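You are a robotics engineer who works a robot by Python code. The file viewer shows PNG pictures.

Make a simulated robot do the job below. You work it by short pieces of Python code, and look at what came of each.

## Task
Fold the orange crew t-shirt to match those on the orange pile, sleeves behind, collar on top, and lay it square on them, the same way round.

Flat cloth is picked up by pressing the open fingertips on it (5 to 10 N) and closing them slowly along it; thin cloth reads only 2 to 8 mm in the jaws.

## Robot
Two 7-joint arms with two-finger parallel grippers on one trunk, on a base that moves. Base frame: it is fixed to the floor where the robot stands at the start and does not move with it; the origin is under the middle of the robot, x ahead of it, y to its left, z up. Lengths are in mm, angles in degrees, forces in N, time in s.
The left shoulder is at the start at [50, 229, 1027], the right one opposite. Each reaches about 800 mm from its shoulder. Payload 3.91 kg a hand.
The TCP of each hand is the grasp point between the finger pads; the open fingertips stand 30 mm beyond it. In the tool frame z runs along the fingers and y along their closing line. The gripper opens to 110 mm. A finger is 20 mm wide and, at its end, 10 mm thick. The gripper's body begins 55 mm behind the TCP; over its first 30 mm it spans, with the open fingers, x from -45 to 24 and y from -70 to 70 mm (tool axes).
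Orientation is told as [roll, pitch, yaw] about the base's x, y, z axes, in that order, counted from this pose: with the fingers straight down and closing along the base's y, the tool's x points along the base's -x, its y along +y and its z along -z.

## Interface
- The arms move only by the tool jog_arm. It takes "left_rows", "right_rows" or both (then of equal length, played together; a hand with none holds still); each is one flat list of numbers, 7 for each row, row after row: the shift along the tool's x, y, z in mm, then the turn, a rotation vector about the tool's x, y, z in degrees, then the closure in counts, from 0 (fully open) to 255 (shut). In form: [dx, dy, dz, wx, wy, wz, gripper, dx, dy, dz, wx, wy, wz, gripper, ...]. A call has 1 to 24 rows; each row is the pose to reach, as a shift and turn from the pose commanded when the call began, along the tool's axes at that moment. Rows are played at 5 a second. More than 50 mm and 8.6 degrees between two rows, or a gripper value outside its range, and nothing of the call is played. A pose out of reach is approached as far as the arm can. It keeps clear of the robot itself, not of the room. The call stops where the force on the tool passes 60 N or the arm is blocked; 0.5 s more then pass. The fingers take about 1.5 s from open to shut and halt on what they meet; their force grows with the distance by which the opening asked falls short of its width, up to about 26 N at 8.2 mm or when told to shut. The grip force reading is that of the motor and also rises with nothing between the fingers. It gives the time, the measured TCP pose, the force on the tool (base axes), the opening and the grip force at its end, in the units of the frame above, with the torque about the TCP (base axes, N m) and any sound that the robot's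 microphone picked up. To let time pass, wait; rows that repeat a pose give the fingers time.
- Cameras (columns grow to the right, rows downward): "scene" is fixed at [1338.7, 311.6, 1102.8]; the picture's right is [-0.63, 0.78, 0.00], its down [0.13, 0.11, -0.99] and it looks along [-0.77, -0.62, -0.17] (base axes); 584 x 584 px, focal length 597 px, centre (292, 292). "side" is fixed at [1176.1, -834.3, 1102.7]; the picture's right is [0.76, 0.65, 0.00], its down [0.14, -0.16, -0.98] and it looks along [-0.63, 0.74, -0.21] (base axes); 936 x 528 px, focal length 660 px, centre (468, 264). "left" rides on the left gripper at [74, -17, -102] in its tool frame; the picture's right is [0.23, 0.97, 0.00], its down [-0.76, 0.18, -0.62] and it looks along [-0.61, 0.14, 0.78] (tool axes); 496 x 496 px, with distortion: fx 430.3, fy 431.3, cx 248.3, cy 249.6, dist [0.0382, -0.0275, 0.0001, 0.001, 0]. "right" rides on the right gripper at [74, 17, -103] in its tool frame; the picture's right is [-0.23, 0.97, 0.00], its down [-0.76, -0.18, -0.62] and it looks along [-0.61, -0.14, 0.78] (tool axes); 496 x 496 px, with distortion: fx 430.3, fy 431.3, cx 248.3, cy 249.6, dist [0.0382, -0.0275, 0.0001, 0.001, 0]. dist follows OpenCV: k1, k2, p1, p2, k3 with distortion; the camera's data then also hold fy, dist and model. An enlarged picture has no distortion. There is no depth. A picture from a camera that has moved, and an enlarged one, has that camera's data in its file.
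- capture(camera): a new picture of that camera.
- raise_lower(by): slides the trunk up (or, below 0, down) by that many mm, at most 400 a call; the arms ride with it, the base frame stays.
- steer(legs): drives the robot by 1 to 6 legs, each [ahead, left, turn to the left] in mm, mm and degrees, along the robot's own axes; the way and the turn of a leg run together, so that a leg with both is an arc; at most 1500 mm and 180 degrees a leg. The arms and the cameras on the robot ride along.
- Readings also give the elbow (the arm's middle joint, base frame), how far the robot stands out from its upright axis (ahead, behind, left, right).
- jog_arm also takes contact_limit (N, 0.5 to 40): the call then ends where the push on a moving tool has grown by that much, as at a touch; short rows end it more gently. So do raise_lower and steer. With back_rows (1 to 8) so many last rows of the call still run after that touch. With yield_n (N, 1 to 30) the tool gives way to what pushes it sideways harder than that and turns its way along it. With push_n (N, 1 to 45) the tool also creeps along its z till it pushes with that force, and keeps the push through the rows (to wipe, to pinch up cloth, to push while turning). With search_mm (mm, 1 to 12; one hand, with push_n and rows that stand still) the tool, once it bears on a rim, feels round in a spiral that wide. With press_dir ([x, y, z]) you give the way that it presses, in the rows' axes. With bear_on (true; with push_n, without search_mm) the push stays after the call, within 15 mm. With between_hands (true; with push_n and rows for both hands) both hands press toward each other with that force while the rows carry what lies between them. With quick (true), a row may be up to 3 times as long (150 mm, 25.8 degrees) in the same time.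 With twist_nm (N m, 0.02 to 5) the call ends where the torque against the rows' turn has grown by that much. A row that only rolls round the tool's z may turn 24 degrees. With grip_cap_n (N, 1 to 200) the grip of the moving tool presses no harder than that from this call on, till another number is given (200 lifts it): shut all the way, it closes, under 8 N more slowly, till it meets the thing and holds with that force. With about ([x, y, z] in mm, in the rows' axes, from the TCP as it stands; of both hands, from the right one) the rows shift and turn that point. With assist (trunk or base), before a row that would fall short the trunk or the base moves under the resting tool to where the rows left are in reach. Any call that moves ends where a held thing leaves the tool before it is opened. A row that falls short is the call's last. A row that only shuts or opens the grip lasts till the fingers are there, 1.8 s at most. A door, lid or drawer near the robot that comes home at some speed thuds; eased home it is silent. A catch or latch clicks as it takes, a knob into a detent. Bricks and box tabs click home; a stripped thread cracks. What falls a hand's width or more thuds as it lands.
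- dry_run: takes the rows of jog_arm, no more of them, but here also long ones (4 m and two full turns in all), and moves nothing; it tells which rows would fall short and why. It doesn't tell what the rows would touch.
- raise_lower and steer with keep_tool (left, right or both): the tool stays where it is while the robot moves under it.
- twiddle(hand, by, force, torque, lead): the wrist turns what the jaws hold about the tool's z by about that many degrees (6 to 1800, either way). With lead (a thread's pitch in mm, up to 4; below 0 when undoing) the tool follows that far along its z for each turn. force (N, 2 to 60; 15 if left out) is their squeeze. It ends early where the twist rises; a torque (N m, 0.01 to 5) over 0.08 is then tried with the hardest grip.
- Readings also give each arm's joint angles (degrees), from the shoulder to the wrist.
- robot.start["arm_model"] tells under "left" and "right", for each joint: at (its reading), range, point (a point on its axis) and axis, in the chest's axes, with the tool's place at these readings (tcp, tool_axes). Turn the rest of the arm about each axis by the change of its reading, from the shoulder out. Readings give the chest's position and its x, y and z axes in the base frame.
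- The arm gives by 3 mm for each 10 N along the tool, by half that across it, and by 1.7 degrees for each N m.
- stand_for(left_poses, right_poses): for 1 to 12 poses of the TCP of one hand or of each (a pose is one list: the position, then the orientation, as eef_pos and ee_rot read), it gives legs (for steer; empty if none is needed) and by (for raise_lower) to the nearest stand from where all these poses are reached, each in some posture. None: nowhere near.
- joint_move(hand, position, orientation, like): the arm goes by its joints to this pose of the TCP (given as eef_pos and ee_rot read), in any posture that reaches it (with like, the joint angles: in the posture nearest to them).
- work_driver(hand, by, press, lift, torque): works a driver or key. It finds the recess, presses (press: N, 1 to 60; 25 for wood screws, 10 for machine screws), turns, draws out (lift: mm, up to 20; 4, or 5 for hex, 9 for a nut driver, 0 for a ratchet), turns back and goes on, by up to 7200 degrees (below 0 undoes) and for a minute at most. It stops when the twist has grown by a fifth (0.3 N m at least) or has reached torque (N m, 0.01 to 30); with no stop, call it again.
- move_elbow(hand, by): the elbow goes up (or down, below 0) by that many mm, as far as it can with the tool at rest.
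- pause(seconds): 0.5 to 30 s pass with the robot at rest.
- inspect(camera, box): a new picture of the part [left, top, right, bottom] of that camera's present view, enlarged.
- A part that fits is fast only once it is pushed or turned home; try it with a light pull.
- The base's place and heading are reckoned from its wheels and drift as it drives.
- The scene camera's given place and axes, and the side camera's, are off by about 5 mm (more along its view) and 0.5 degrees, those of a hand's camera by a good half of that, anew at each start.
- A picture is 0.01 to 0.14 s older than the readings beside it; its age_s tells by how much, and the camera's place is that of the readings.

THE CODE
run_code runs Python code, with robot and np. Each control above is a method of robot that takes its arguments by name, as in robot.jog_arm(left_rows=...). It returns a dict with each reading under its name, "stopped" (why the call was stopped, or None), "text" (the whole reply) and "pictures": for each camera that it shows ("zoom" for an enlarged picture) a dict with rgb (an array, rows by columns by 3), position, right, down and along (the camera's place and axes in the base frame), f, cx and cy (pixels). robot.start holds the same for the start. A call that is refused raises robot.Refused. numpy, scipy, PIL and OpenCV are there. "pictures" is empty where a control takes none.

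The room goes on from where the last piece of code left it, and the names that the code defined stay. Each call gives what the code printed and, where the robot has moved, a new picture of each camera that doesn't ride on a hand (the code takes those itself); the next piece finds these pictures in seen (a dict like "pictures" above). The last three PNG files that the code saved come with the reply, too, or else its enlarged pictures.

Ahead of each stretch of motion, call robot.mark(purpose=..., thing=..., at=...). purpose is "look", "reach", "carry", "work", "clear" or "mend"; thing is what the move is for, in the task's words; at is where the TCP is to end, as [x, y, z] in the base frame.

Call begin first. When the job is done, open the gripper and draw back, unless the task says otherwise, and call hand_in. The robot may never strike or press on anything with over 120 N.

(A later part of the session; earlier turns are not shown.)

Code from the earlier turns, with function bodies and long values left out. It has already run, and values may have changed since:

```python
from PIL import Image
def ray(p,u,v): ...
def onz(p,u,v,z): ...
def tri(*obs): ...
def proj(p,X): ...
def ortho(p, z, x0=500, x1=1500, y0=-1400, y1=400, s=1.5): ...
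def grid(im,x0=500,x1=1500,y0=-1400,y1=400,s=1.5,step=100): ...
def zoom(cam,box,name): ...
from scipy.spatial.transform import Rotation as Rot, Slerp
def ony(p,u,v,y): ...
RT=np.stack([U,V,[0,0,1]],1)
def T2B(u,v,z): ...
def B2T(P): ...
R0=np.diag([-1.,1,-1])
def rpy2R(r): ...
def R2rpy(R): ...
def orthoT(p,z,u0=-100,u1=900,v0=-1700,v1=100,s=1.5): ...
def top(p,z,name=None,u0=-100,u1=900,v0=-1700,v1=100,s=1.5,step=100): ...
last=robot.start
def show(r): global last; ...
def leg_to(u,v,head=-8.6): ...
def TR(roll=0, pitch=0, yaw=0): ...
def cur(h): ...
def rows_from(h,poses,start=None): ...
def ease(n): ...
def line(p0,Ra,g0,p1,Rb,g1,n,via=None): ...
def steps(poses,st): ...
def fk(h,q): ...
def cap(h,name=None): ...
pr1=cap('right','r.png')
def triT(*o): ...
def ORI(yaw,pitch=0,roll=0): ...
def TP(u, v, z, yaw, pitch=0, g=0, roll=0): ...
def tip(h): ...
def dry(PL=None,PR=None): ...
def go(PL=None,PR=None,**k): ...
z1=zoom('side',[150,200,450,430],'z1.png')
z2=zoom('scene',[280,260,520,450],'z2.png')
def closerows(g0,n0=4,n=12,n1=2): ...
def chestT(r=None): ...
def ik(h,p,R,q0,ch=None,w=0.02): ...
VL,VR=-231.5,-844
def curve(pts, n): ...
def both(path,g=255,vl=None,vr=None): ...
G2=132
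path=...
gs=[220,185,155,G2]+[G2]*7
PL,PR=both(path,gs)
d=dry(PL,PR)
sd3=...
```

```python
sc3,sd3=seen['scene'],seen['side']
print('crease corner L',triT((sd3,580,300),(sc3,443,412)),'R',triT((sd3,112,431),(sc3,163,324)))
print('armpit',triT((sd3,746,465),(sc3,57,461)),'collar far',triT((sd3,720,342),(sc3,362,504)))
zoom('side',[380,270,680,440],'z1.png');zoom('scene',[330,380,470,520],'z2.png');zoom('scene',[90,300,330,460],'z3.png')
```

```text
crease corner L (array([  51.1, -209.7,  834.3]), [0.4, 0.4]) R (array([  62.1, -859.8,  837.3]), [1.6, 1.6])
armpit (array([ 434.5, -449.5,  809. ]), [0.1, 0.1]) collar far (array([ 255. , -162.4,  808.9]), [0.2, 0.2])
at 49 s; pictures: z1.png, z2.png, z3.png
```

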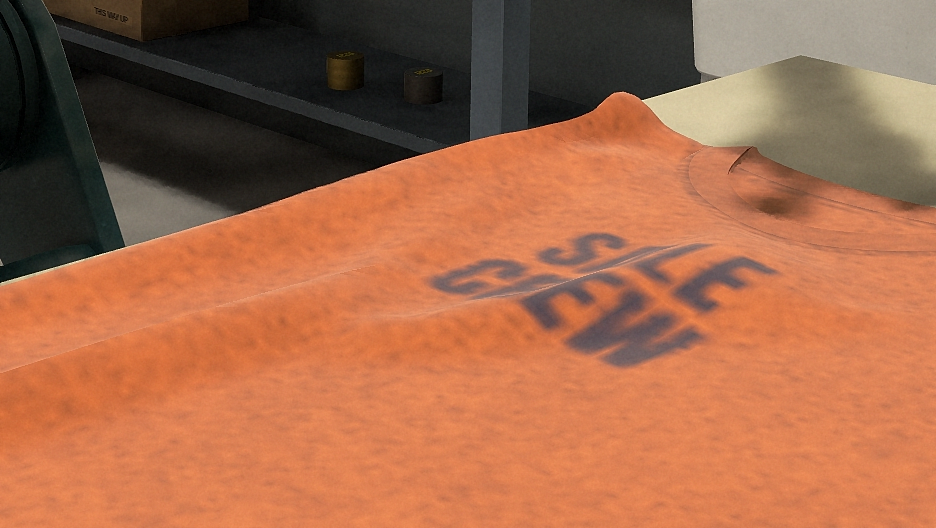

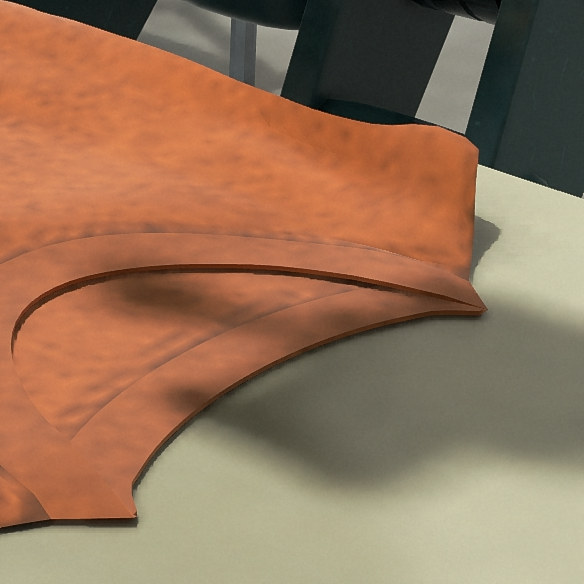

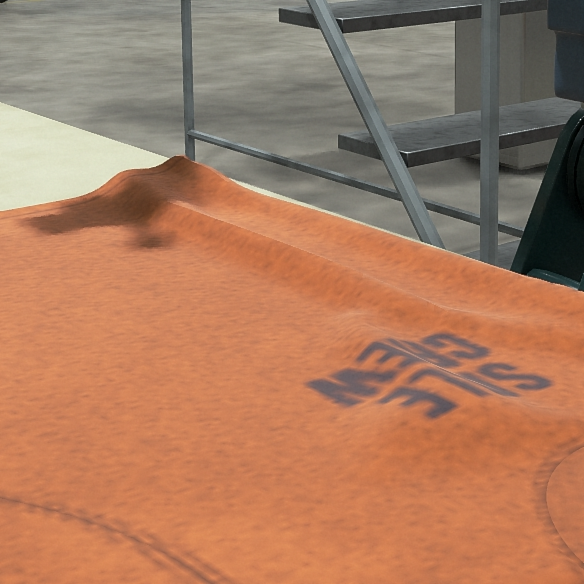

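```python
VL,VR=-226,-836
robot.mark(purpose='reach',thing='orange crew t-shirt, far fold line at shoulder and hem',at=[float(x) for x in TP(308,VL,802,90)[0]])
pl=TP(310,VL,880,90);pr=TP(312,VR,880,-90)
PL=line(*cur('left'),G2,pl[0],pl[1],G2,6,via=TP(290,VL,985,90)[0]);PR=line(*cur('right'),G2,pr[0],pr[1],G2,6,via=TP(290,VR,985,90)[0])
print(steps(PL,cur('left')))
r=go(PL,PR)
pl4=cap('left');pr4=cap('right')
a=top(pl4,804,None,u0=150,u1=480,v0=-350,v1=-100,s=.45,step=20);b=top(pr4,804,None,u0=150,u1=480,v0=-950,v1=-700,s=.45,step=20)
Image.fromarray(np.hstack([a,b])).save('b.png')
t=[(308,800,0),(220,920,0),(120,1010,0),(65,1055,0),(105,1035,3),(150,1005,6),(240,915,14),(342,810,18)]
print(dry(*both(t)))
```

```text
(np.float64(33.34650729998107), np.float64(0.06108738381879614))
t 51.3 stopped None base [361.0, -251.1, -8.7] chest [363.8, -254.7, 1174.7]
left T [ 309.5 -226.8  909.7] rot [-0.2, 0.1, 81.0] F [0.5, -0.2, 0.0] w 53.4 g 0.1 q [91.3, 46.9, -106.0, 81.1, -86.8, 75.1, -56.7]
right T [ 311.7 -835.9  910.5] rot [0.1, -0.1, -98.5] F [0.1, -0.1, 0.0] w 52.7 g 0.1 q [90.4, 47.8, -104.4, 79.5, -87.3, 76.1, -58.8]
every row is in reach
at 51 s; pictures: scene, side, b.png
```

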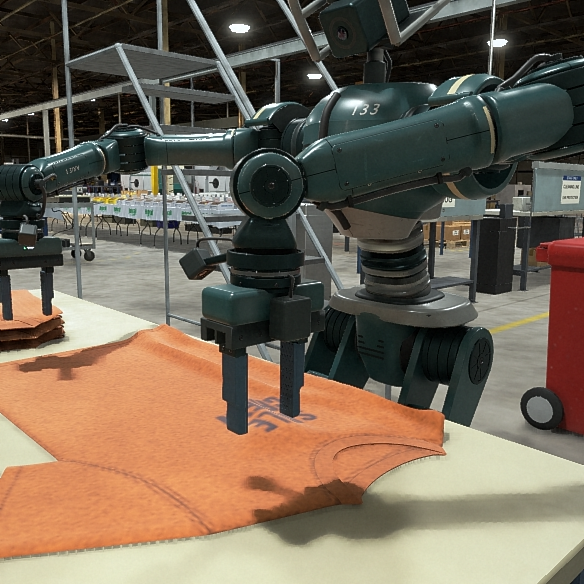

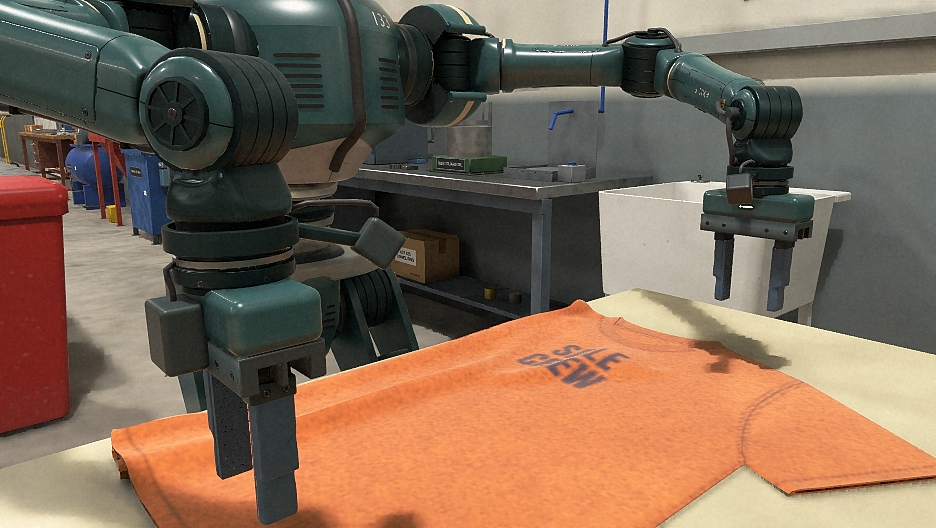

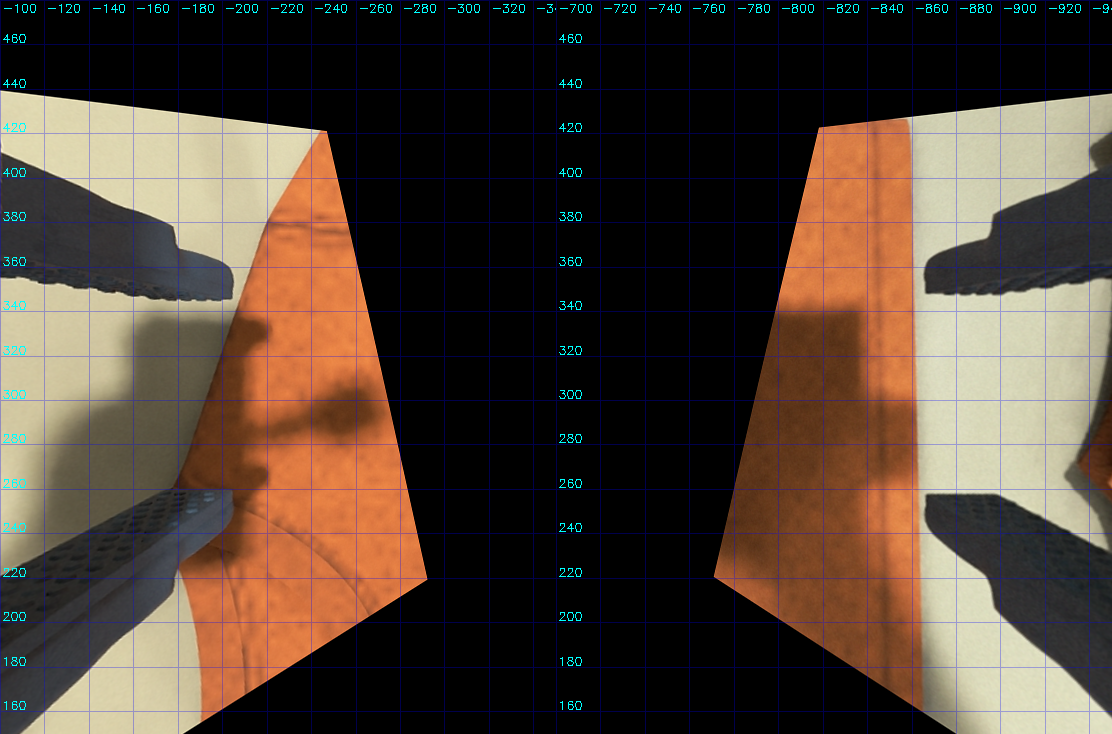

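```python
pl=TP(312,-225,807,90);pr=TP(320,-837,807,-90)
go(line(*cur('left'),G2,pl[0],pl[1],G2,4),line(*cur('right'),G2,pr[0],pr[1],G2,4))
r=robot.jog_arm(left_rows=[0,0,0,0,0,0,G2]*5,right_rows=[0,0,0,0,0,0,G2]*5,push_n=7);show(r);print(tip('left'),tip('right'))
if min(r['left_force'][2],r['right_force'][2])>5:
    robot.mark(purpose='work',thing='orange crew t-shirt, pinch the far fold line',at=[float(x) for x in last['left_eef_pos']])
    r=robot.jog_arm(left_rows=closerows(G2,0,9,1),right_rows=closerows(G2,0,9,1),push_n=7);show(r);print(tip('left'),tip('right'))
pl3=cap('left','l.png');pr3=cap('right','r.png')
```

```text
t 52.6 stopped None base [361.0, -251.1, -8.7] chest [363.8, -254.7, 1174.2]
left T [ 311.9 -224.8  837.1] rot [0.0, 0.1, 81.5] F [0.2, -0.5, 0.2] w 53.4 g 0.0 q [83.2, 43.6, -107.1, 74.8, -89.0, 67.7, -58.1]
right T [ 320.1 -837.   836.5] rot [0.0, -0.1, -99.0] F [-0.2, 0.0, 0.1] w 52.7 g 0.0 q [83.2, 43.1, -107.4, 71.2, -87.6, 67.6, -61.3]
t 54.0 stopped None base [361.0, -251.1, -8.7] chest [362.8, -254.4, 1174.5]
left T [ 312.2 -225.4  830.2] rot [0.0, 0.0, 81.5] F [0.7, -0.3, 6.2] w 52.7 g 0.2 q [82.3, 42.9, -107.1, 73.8, -89.3, 67.0, -58.3]
right T [ 320.3 -836.9  831. ] rot [0.0, -0.1, -99.0] F [-1.2, -0.5, 8.1] w 52.7 g 0.3 q [82.4, 42.6, -107.3, 70.2, -87.7, 67.0, -61.7]
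[ 312.2 -225.4  800.2] [ 320.3 -837.   801. ]
t 62.6 stopped None base [361.0, -251.1, -8.7] chest [362.6, -254.4, 1174.4]
left T [ 312.  -225.3  830.3] rot [0.0, 0.3, 81.4] F [-1.8, 0.2, 7.0] w 7.8 g 4.1 q [82.2, 43.1, -106.9, 73.7, -89.1, 67.0, -58.7]
right T [ 320.3 -835.9  830.8] rot [0.4, 0.2, -98.7] F [-1.5, 0.0, 7.3] w 7.5 g 3.8 q [82.3, 42.7, -107.1, 70.5, -87.9, 66.7, -61.7]
[ 312.  -225.4  800.3] [ 320.5 -835.8  800.8]
at 63 s; pictures: scene, side, l.png, r.png
```

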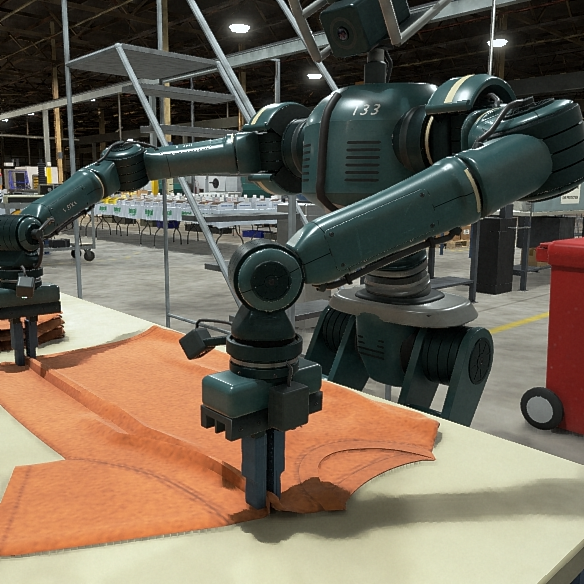

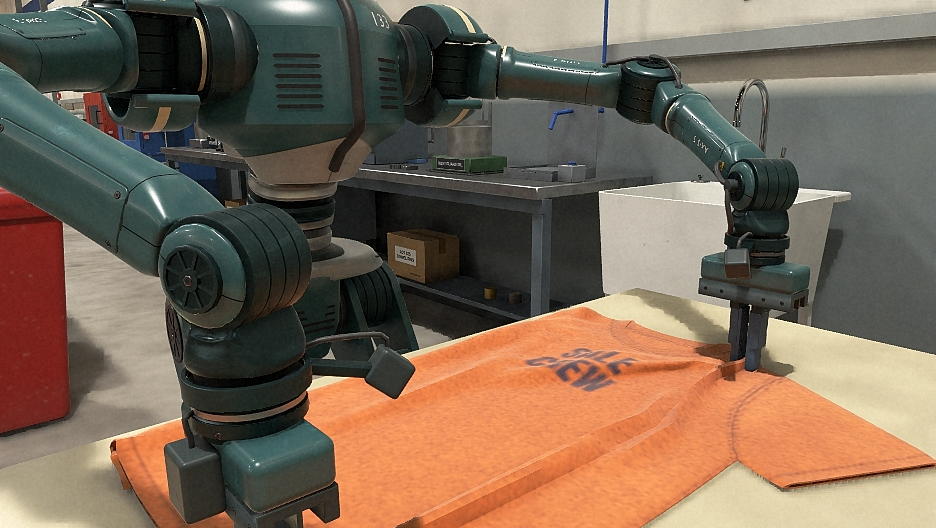

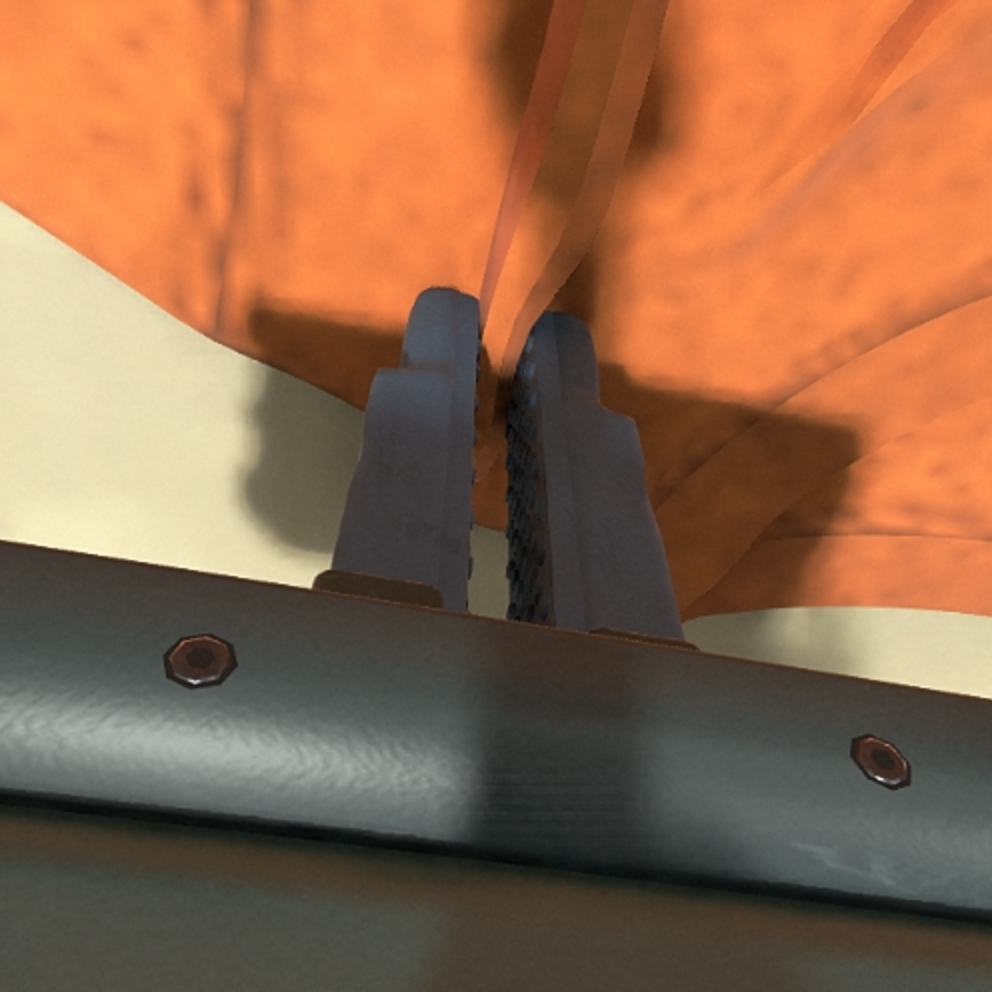

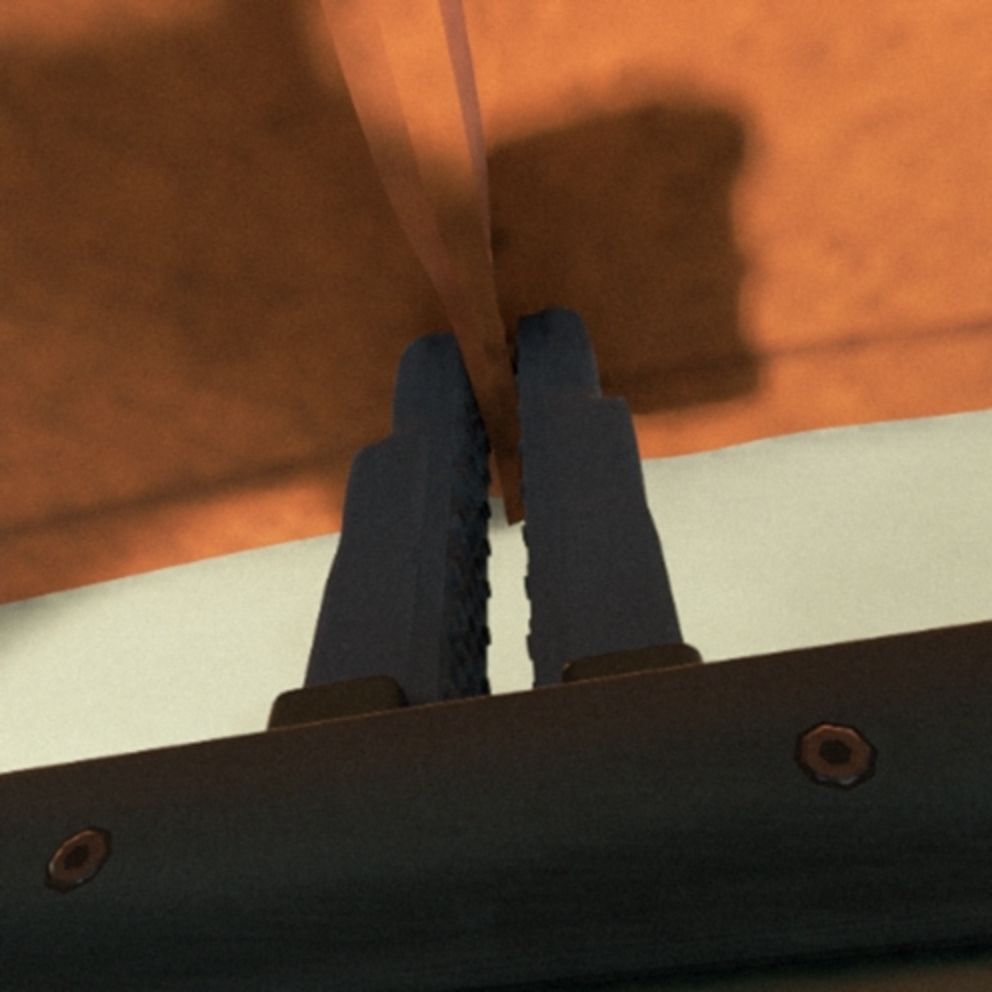

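```python
VL,VR=-224.5,-837.5
def both(path,g=255,du=0):
    gs=g if hasattr(g,'__len__') else [g]*len(path)
    return [TP(p[0]-du,VL,p[1],90,p[2],k) for p,k in zip(path,gs)],[TP(p[0]+du,VR,p[1],-90,p[2],k) for p,k in zip(path,gs)]
robot.mark(purpose='work',thing='orange crew t-shirt, lift the far fold line',at=[float(x) for x in TP(85,VL,1048,90)[0]])
PL,PR=both(curve([(316,799,0),(292,855,0),(245,922,0),(185,985,0),(128,1028,0),(88,1048,0)],20),du=4)
d=dry(PL,PR);print(d,steps(PL,cur('left')))
if 'short' not in d: r=go(PL,PR)
```

```text
every row is in reach (np.float64(21.701979494280835), np.float64(0.3))
t 67.7 stopped None base [361.0, -251.1, -8.7] chest [363.9, -254.6, 1177.6]
left T [  85.3 -227.  1075.8] rot [0.0, -0.5, 81.5] F [0.4, -0.6, -0.9] w 3.4 g 24.6 q [111.1, 78.6, -92.1, 133.4, -74.3, 100.9, -33.7]
right T [  94.1 -837.6 1075.4] rot [-0.4, -0.1, -98.8] F [0.1, 0.4, -0.5] w 3.7 g 24.3 q [111.8, 80.1, -93.7, 130.4, -75.3, 101.3, -38.3]
at 68 s; pictures: scene, side
```

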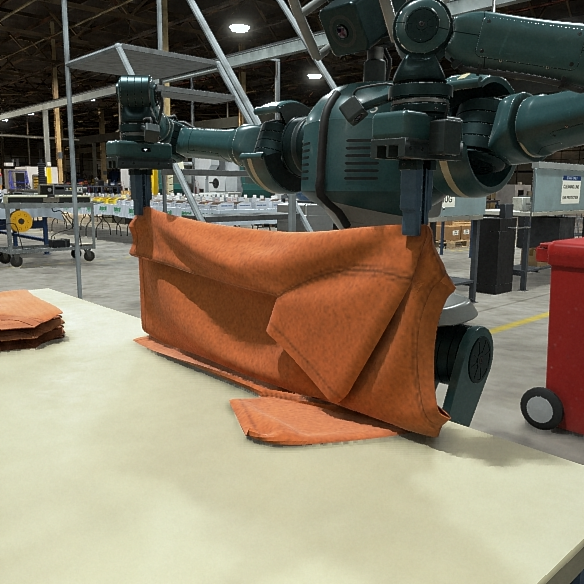

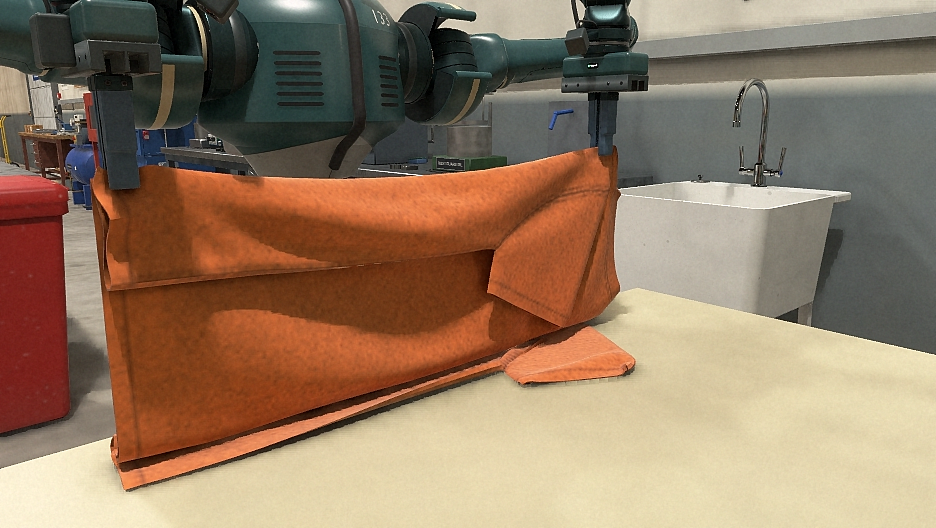

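```python
sc4,sd4=seen['scene'],seen['side']
zoom('side',[440,280,660,404],'z1.png');zoom('scene',[215,330,455,480],'z2.png');zoom('side',[70,380,290,504],'z3.png')
print('far sleeve tip',triT((sd4,566,326),(sc4,335,403)),'near sleeve tip',triT((sd4,634,366),(sc4,275,443)),'near sleeve low',triT((sd4,521,384),(sc4,231,402)))
print('near flap hem corner',triT((sd4,126,490),(sc4,134,340)),'far flap hem corner',triT((sd4,108,290),(sc4,131,254)))
print('near crease hem',B2T(onz(sd4,115,440,812)),'near crease shoulder',triT((sd4,620,292),(sc4,449,417)))
```

```text
far sleeve tip (array([ 122.3, -324.6,  833.2]), [0.6, 0.6]) near sleeve tip (array([ 228.3, -321.6,  809. ]), [1.4, 1.4]) near sleeve low (array([ 181.5, -469.8,  809.7]), [0.4, 0.4])
near flap hem corner (array([ 123.8, -866.9,  812.4]), [2.6, 2.6]) far flap hem corner (array([ 124. , -862.5,  980.2]), [4.1, 4.1])
near crease hem [  30. -852.  812.] near crease shoulder (array([  96.4, -172.6,  850. ]), [0.9, 0.9])
at 68 s; pictures: z1.png, z2.png, z3.png
```

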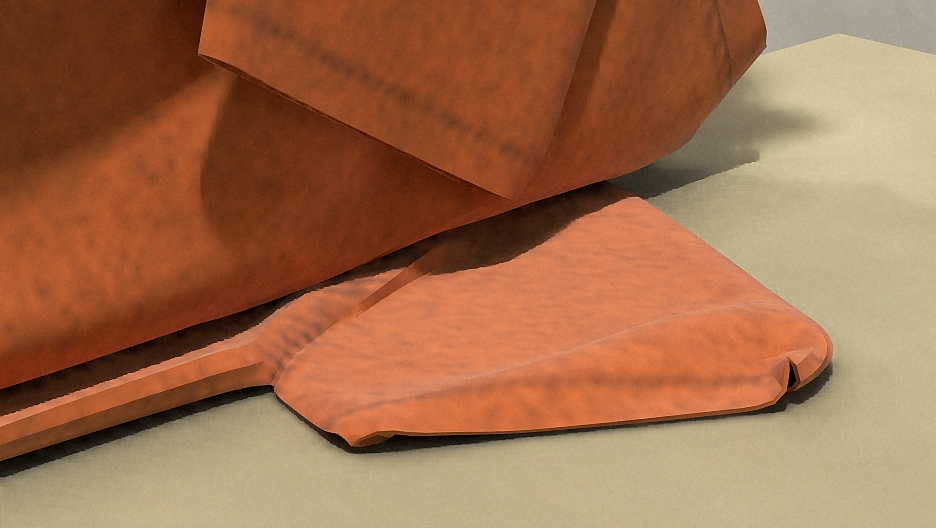

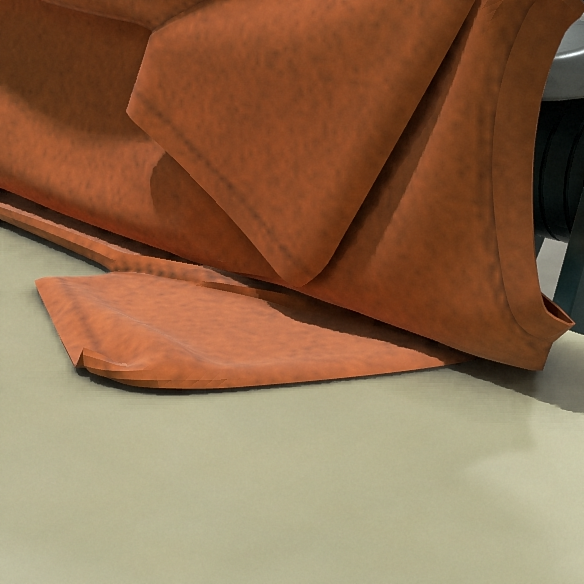

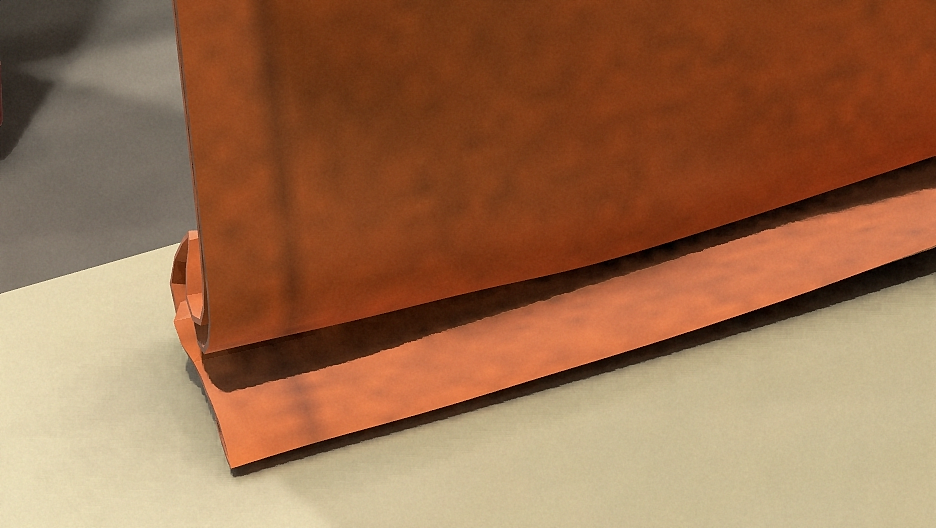

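```python
p1=[(80,1048,0),(68,1050,0),(57,1049,1),(54,1046,2)]
p2=curve([(54,1046,2),(77,1034,5),(116,1005,10),(170,955,15),(240,888,19),(325,813,20)],19).tolist()
PL,PR=both(p1+p2,du=4);d=dry(PL,PR);print(d,steps(PL,cur('left')));print(np.array(p2))
if 'short' not in d:
    robot.mark(purpose='work',thing='orange crew t-shirt, fold the far side and sleeve behind',at=[float(x) for x in PL[-1][0]])
    r=go(PL,PR)
    sd5=robot.capture(camera='side')['pictures']['side'];top(sd5,818,'a.png',u0=-50,u1=500,v0=-950,v1=-100,s=.8,step=50);
    pl3=cap('left','l.png');pr3=cap('right','r.png')
```

```text
every row is in reach (np.float64(24.122189473545525), np.float64(1.904486816989842))
[[  63.8 1041.3    3.3]
 [  75.7 1034.8    4.8]
 [  88.9 1026.1    6.6]
 [ 103.3 1015.3    8.5]
 [ 118.5 1002.9   10.3]
 [ 134.3  989.    11.9]
 [ 150.4  973.7   13.4]
 [ 167.   957.8   14.8]
 [ 184.   941.7   16. ]
 [ 200.9  925.3   17.2]
 [ 217.7  909.    18.2]
 [ 234.3  893.2   18.9]
 [ 250.7  878.3   19.2]
 [ 266.3  864.1   19.5]
 [ 280.9  851.1   19.7]
 [ 294.4  839.2   19.8]
 [ 306.4  828.8   19.9]
 [ 316.7  820.    20. ]
 [ 325.   813.    20. ]]
t 73.5 stopped None base [361.0, -251.1, -8.7] chest [363.6, -254.5, 1175.7]
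left T [ 330.3 -225.2  840.9] rot [20.1, 0.0, 81.5] F [-0.1, -0.5, 0.1] w 3.4 g 24.8 q [79.5, 24.3, -106.0, 37.0, -75.1, 89.8, -78.5]
right T [ 339.  -836.7  842.4] rot [-19.8, 0.1, -98.8] F [-0.4, 0.4, 0.1] w 3.7 g 24.9 q [78.8, 21.8, -105.9, 29.1, -75.0, 90.9, -83.7]
at 74 s; pictures: scene, side, a.png, l.png, r.png
```

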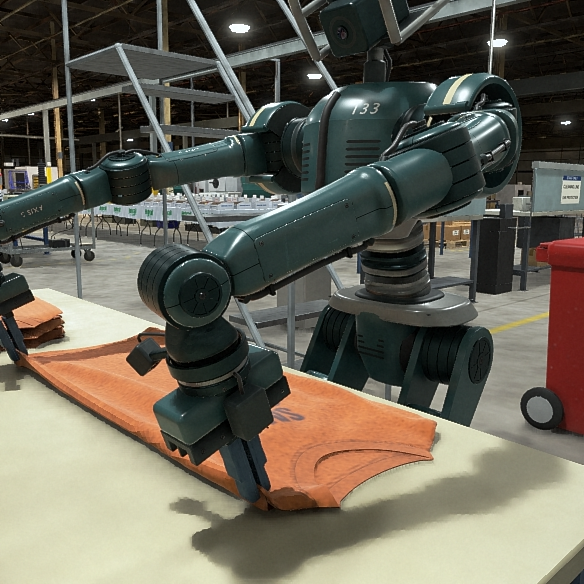

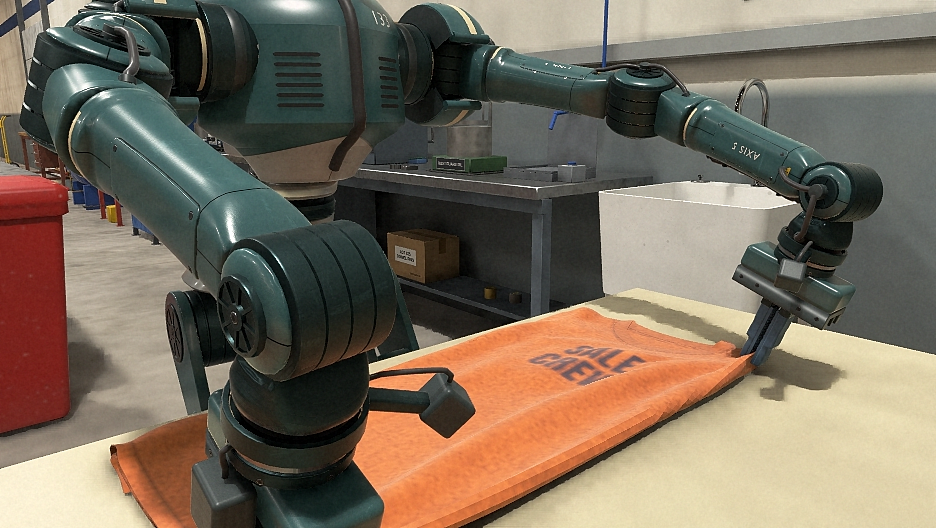

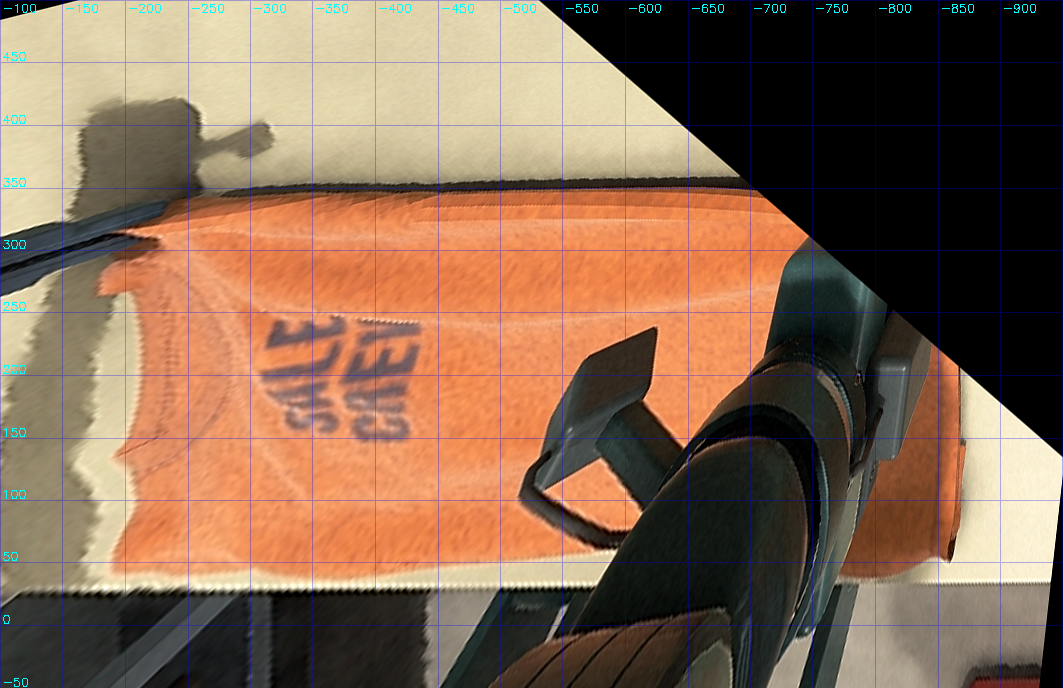

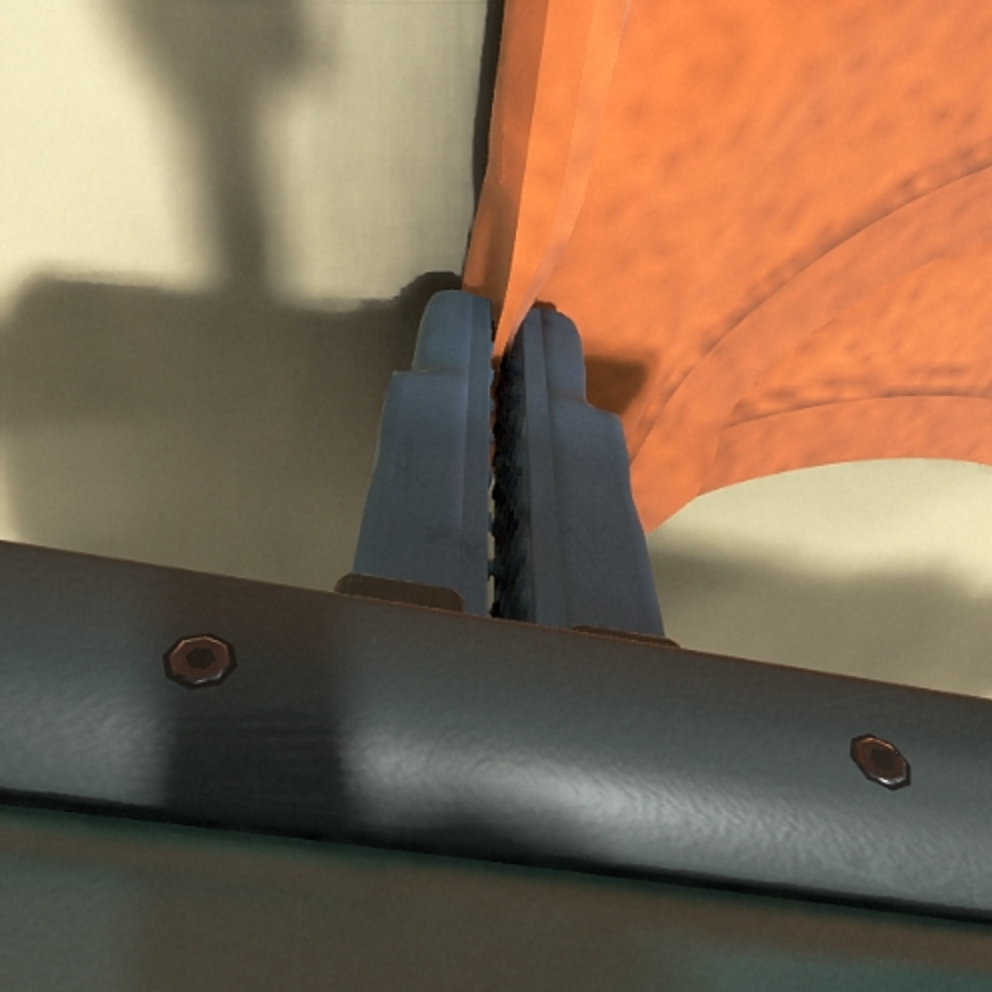

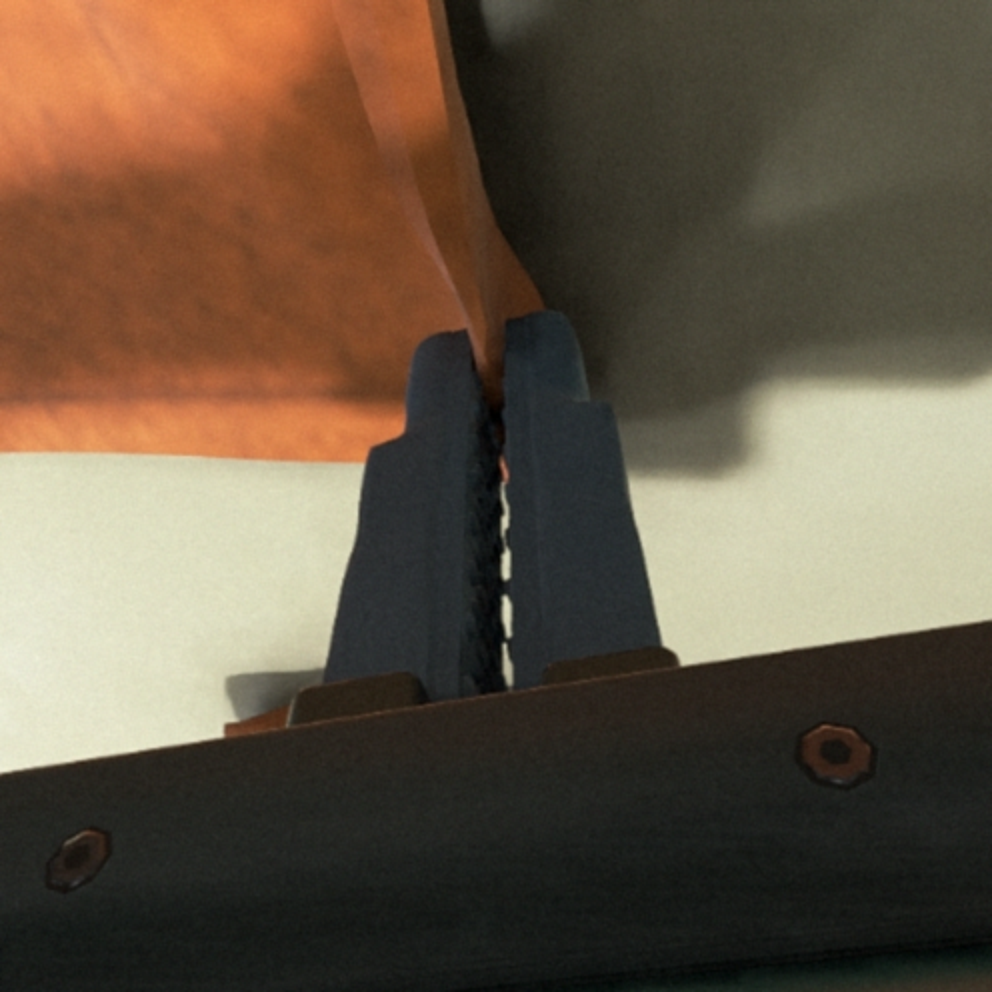

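```python
za=zoom('side',[150,200,450,430],'z1.png') if False else None
print('pelvis front',triT((z1,505,297),(z2,220,287)),'base',B2T([*last['robot x, y, heading'][:2],0]))
def onv(p,u,v,vv):
    o,d=ray(p,u,v);o=B2T(o);d=RT.T@d;return o+d*(vv-o[1])/d[1]
for y in (190,210): print(y,'hip L',onv(z2,488,305,-520+y),'thigh L front',onv(z2,415,440,-520+y),onv(z2,440,300,-520+y),'hip R',onv(z1,178,303,-520-y),'thigh R',onv(z1,232,490,-520-y))
# pile top from two right-hand pictures
print('pile collar far tip',triT((pr1,377,139),(robot_pr:=None) or (pr1,377,139)) if False else '')
for z in (850,855,860):
    print(z,[B2T(onz(pr1,*uv,z))[:2] for uv in [(262,16),(377,193),(201,291),(73,174)]])
```

```text
pelvis front (array([-188. , -528.2,  798.3]), [1.7, 1.7]) base [-223.7 -520.4    0. ]
190 hip L [-243.  -330.   817.3] thigh L front [-158.1 -330.   739.9] [-180.6 -330.   832.9] hip R [-252.5 -710.   815.9] thigh R [-185.2 -710.   718.5]
210 hip L [-207.8 -310.   828.4] thigh L front [-126.2 -310.   754.1] [-147.8 -310.   843.4] hip R [-183.  -730.   837.5] thigh R [-120.8 -730.   747.5]
pile collar far tip 
850 [array([ 200. , -967.1]), array([ 473.8, -996.6]), array([  434.5, -1315. ]), array([  166.7, -1280.4])]
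855 [array([ 199.2, -966.6]), array([ 470.4, -995.8]), array([  431.5, -1311.1]), array([  166.2, -1276.9])]
860 [array([ 198.5, -966.1]), array([ 467., -995.]), array([  428.5, -1307.3]), array([  165.8, -1273.4])]
at 74 s; pictures: none, as the robot has not moved
```

```python
PA=np.radians(-6.6);PU=np.array([np.cos(PA),np.sin(PA)]);PV=np.array([-np.sin(PA),np.cos(PA)]);PF=np.array([299,-1294.])
def PP(b,a,z,lean=0,pitch=0,g=255):
    # pile frame: b across (away from robot), a from the fold edge toward the collar; lean>0: fingers point toward the collar
    uv=PF+b*PU+a*PV
    R=RT@Rot.from_euler('z',PA).as_matrix()@Rot.from_euler('x',lean,degrees=True).as_matrix()@Rot.from_euler('y',pitch,degrees=True).as_matrix()@R0
    return (T2B(uv[0],uv[1],z)-30*R[:,2],R,g)
print(RT.T@PP(0,0,900,30)[1][:,2])
def chest_at(u,v,hd,z): return T2B(u,v,z),RT@Rot.from_euler('z',hd,degrees=True).as_matrix()
def wrist_ok(h,pose,ch):
    c,C=ch;w=C.T@(pose[0]-190*pose[1][:,2]-c);s=np.array([50,229 if h=='left' else -229,0]);return np.linalg.norm(w-s)
res=[]
for far in ['left','right']:
  near='right' if far=='left' else 'left'
  for hd in [-20,-10,0,10,20]:
    bu=-140-200*abs(np.sin(np.radians(hd)))
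    for bv in range(-1400,-950,25):
      for cz in [1100,1150,1200,1250]:
        ch=chest_at(bu,bv,hd,cz);m=0
        for a,z,l in [(375,1200,25),(200,1040,28),(20,875,32)]:
            m=max(m,wrist_ok(far,PP(85,a,z,l),ch),wrist_ok(near,PP(-85,a,z,l),ch))
        res.append((round(m),far,hd,round(bu),bv,cz))
for far in ['left','right']:
    print(sorted([x for x in res if x[1]==far])[:6])
q=np.array([79,22,-106,2,-75,90,-83.]);print(np.linalg.norm(fk('right',q)[2][5]-np.array([50,-229,0])))
```

```text
[ 0.1  0.5 -0.9]
[(616, 'left', 0, -140, -1250, 1200), (620, 'left', 0, -140, -1225, 1150), (621, 'left', 0, -140, -1275, 1250), (627, 'left', 0, -140, -1250, 1250), (629, 'left', 0, -140, -1225, 1200), (632, 'left', -10, -175, -1225, 1250)]
[(617, 'right', 0, -140, -1100, 1250), (622, 'right', 0, -140, -1125, 1250), (624, 'right', 0, -140, -1100, 1200), (625, 'right', 0, -140, -1075, 1200), (626, 'right', 10, -175, -1150, 1250), (628, 'right', 10, -175, -1125, 1200)]
610.6334389310982
at 74 s; pictures: none, as the robot has not moved
```

```python
def ikbest(h,pose,ch,q0):
    q,e=ik(h,pose[0],pose[1],np.array(q0,float),ch,w=0.01);return q,e
def armpts(h,q,ch):
    c,C=ch;p,R,pts=fk(h,q);return [B2T(c+C@x) for x in (pts[1],pts[3],pts[5],p)]
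def segd(a,b,c,d):
    t=np.linspace(0,1,15)[:,None];A=a+(b-a)*t;B=c+(d-c)*t;return np.min(np.linalg.norm(A[:,None]-B[None],axis=2))
def test(far,steps_):
    near='right' if far=='left' else 'left';q={h:[100,30,-105,70,-80,85,-130] for h in (far,near)}
    for (bu,bv,cz),a,z,l in steps_:
        ch=chest_at(bu,bv,0,cz);P={}
        for h,b in ((far,88),(near,-88)):
            q[h],e=ikbest(h,PP(b,a,z,l),ch,q[h]);P[h]=armpts(h,q[h],ch);print('  ',h,a,z,l,q[h].round(),round(e,1))
        print('   gap',round(min(segd(P[far][i],P[far][i+1],P[near][j],P[near][j+1]) for i in range(3) for j in range(3))))
print('left far, one stand');s=(-140,-1250,1200)
test('left',[(s,375,1200,25),(s,200,1040,25),(s,20,875,25)])
print('right far, two stands');s1=(-145,-1020,1270);s2=(-145,-1230,1200)
test('right',[(s1,375,1200,20),(s1,180,1020,30),(s2,180,1020,30),(s2,20,875,45)])
```

```text
left far, one stand
   left 375 1200 25 [ 121.   28. -111.   61.  -88.  108. -162.] 0.0
   right 375 1200 25 [119. -21. -90.  57. -60.  61. -94.] 42.5
   gap 91
   left 200 1040 25 [ 107.   13. -110.   71.  -86.   99. -133.] 0.0
   right 200 1040 25 [ 114.    1. -106.   96.  -70.   48.  -84.] 0.0
   gap 120
   left 20 875 25 [  75.  -21.  -90.   31. -119.   98. -134.] 1.7
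   right 20 875 25 [  99.   29. -125.  120. -105.   35.  -78.] 0.0
   gap 120
right far, two stands
   right 375 1200 20 [ 105.   -5.  -90.   40.  -67.   84. -127.] 0.0
   left 375 1200 20 [ 121.   21. -101.  102.  -68.  105. -110.] 0.0
   gap 134
   right 180 1020 30 [  85.   38.  -93.   80.  -71.   61. -137.] 0.0
   left 180 1020 30 [  90.  -21. -102.   67.  -90.  109.  -99.] 0.0
   gap 127
   right 180 1020 30 [  93.    7.  -93.   64.  -72.   62. -120.] 0.0
   left 180 1020 30 [100.  19. -98. 111. -87. 112. -97.] 0.0
   gap 152
   right 20 875 45 [  68.   36.  -87.   79.  -67.   46. -149.] 0.0
   left 20 875 45 [  79.  -21. -112.   68.  -97.  113.  -96.] 6.1
   gap 137
at 74 s; pictures: none, as the robot has not moved
```

```python
def test2(far,steps_,hd,B=88):
    near='right' if far=='left' else 'left';q={h:[100,30,-100,70,-80,85,-120] for h in (far,near)}
    for (bu,bv,cz),a,z,l in steps_:
        ch=chest_at(bu,bv,hd,cz);P={};s=''
        for h,b in ((far,B),(near,-B)):
            q[h],e=ikbest(h,PP(b,a,z,l),ch,q[h]);P[h]=armpts(h,q[h],ch);s+=f' {h} {q[h].round().astype(int)} e{e:.0f}'
        print(a,s,'gap',round(min(segd(P[far][i],P[far][i+1],P[near][j],P[near][j+1]) for i in range(3) for j in range(3))))
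for far,hd,bu,v1,v2,z1_,z2_ in [('left',0,-145,-1100,-1260,1250,1150),('right',0,-145,-1060,-1260,1270,1200),('right',12,-185,-1120,-1260,1270,1200),('left',-10,-178,-1060,-1260,1250,1150)]:
    print(far,hd);s1=(bu,v1,z1_);s2=(bu,v2,z2_)
    test2(far,[(s1,375,1200,22),(s1,215,1050,25),(s2,215,1050,25),(s2,20,875,30)],hd)
for far in ['left','right']:
    near='right' if far=='left' else 'left'
    k={far:[TP(290,-520,z,0) for z in (900,805,1000,1190)],near:[TP(112,-520,z,0) for z in (900,805,1000,1190)]}
    print(far,dry(k['left'],k['right']))
```

```text
left 0
375  left [ 114   12 -105   57  -84  108 -148] e0 right [110  -4 -85  77 -71  76 -90] e0 gap 84
215  left [  97  -13 -109   41  -87  100 -135] e0 right [ 96  28 -97 115 -88  59 -87] e0 gap 115
215  left [ 111   15 -107   68  -86  105 -139] e0 right [105  -1 -88  88 -78  68 -83] e0 gap 105
20  left [  80  -21  -90   33 -118  105 -134] e3 right [  87   38 -104  122 -103   48  -87] e0 gap 118
right 0
375  right [ 104  -12  -87   30  -69   84 -129] e0 left [ 119   27  -99  106  -72  108 -112] e0 gap 131
215  right [  89   25  -92   75  -76   66 -126] e0 left [ 103   -4 -106   89  -79   98  -96] e0 gap 141
215  right [  96  -11  -90   42  -73   72 -122] e0 left [ 114   33 -107  118  -81  102 -107] e0 gap 146
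20  right [  78   27  -96   78  -80   52 -129] e0 left [  90   -9 -115   86  -89   95  -91] e0 gap 147
right 12
375  right [ 103  -16  -90    8  -69   86 -136] e3 left [ 116   18 -100   89  -80  106 -132] e0 gap 114
215  right [  87   -3  -74    4  -82   95 -157] e67 left [ 101   -9 -106   79  -85   98 -113] e0 gap 65
215  right [  88    5  -74   49  -90   79 -118] e0 left [ 110   16 -105   97  -84  100 -122] e0 gap 151
20  right [  64   41  -75   81  -90   61 -129] e0 left [  78  -21 -104   65 -107  105 -111] e0 gap 141
left -10
375  left [ 114   18 -106   56  -85  109 -145] e0 right [ 109  -12  -84   66  -69   78 -104] e0 gap 91
215  left [  96   -9 -109   33  -88  101 -137] e0 right [  94   21  -94  102  -81   62 -105] e0 gap 112
215  left [ 112   28 -109   71  -88  106 -139] e0 right [104 -15 -86  69 -74  70 -99] e0 gap 107
20  left [  89   -9 -113   39  -92   98 -129] e0 right [  86   24 -101  106  -91   50 -103] e0 gap 128
left every row is in reach
right every row is in reach
at 74 s; pictures: scene, side
```

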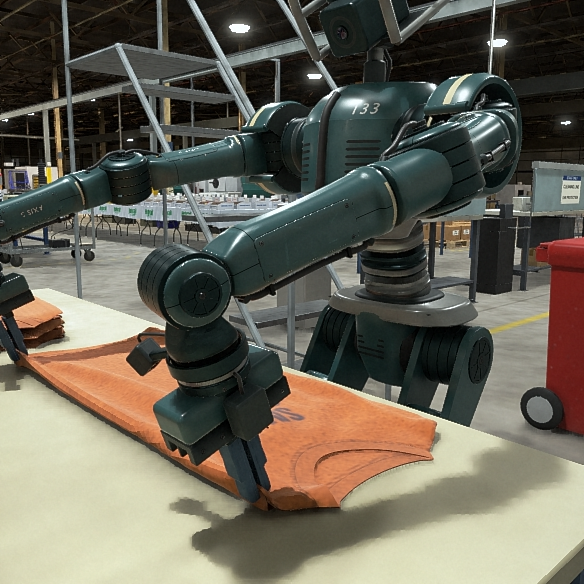

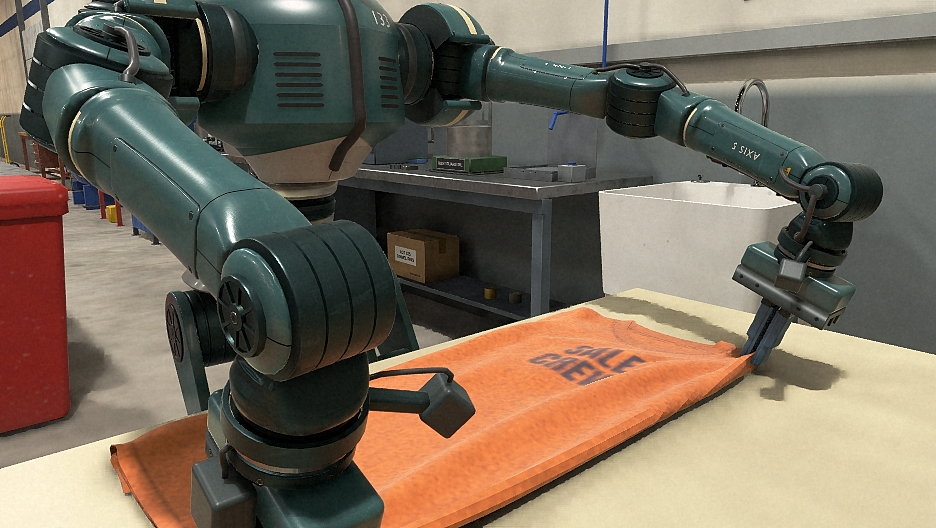

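```python
G3=104
path=[(331,815,18),(338,818,15),(344,823,12),(346,840,8),(340,868,4),(322,902,1),(295,935,0),(262,962,0),(232,980,0),(212,988,0),(205,990,0)]
gs=[220,185,150,135,125,115,G3,G3,G3,G3,G3]
PL,PR=both(path,gs,du=4);print(steps(PL,cur('left')));d=dry(PL,PR);print(d)
if 'short' not in d:
    robot.mark(purpose='clear',thing='orange crew t-shirt, far fold',at=[float(x) for x in PL[-1][0]])
    r=go(PL,PR)
    pl5=cap('left');pr5=cap('right')
    a=top(pl5,810,None,u0=0,u1=420,v0=-350,v1=-100,s=.45,step=20);b=top(pr5,810,None,u0=0,u1=420,v0=-950,v1=-700,s=.45,step=20)
    Image.fromarray(np.hstack([a,b])).save('b.png')
    sd5=robot.capture(camera='side')['pictures']['side'];top(sd5,820,'a.png',u0=-50,u1=500,v0=-950,v1=-100,s=.8,step=50);
    sc5=robot.capture(camera='scene')['pictures']['scene'];top(sc5,820,'c.png',u0=-50,u1=500,v0=-950,v1=-100,s=.8,step=50);
```

```text
(np.float64(42.974976564708385), np.float64(4.000000000000001))
every row is in reach
t 76.3 stopped None base [361.0, -251.1, -8.7] chest [363.8, -254.6, 1177.1]
left T [ 200.7 -223.2 1020.6] rot [-0.2, 0.1, 81.4] F [0.5, -0.4, 0.1] w 64.9 g 0.0 q [106.1, 64.7, -103.3, 111.0, -83.2, 88.6, -44.5]
right T [ 209.1 -838.4 1020. ] rot [-0.1, -0.2, -98.4] F [0.2, 0.0, 0.0] w 64.9 g 0.0 q [106.6, 64.7, -104.4, 108.0, -83.2, 88.7, -48.0]
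at 76 s; pictures: scene, side, b.png, a.png, c.png
```

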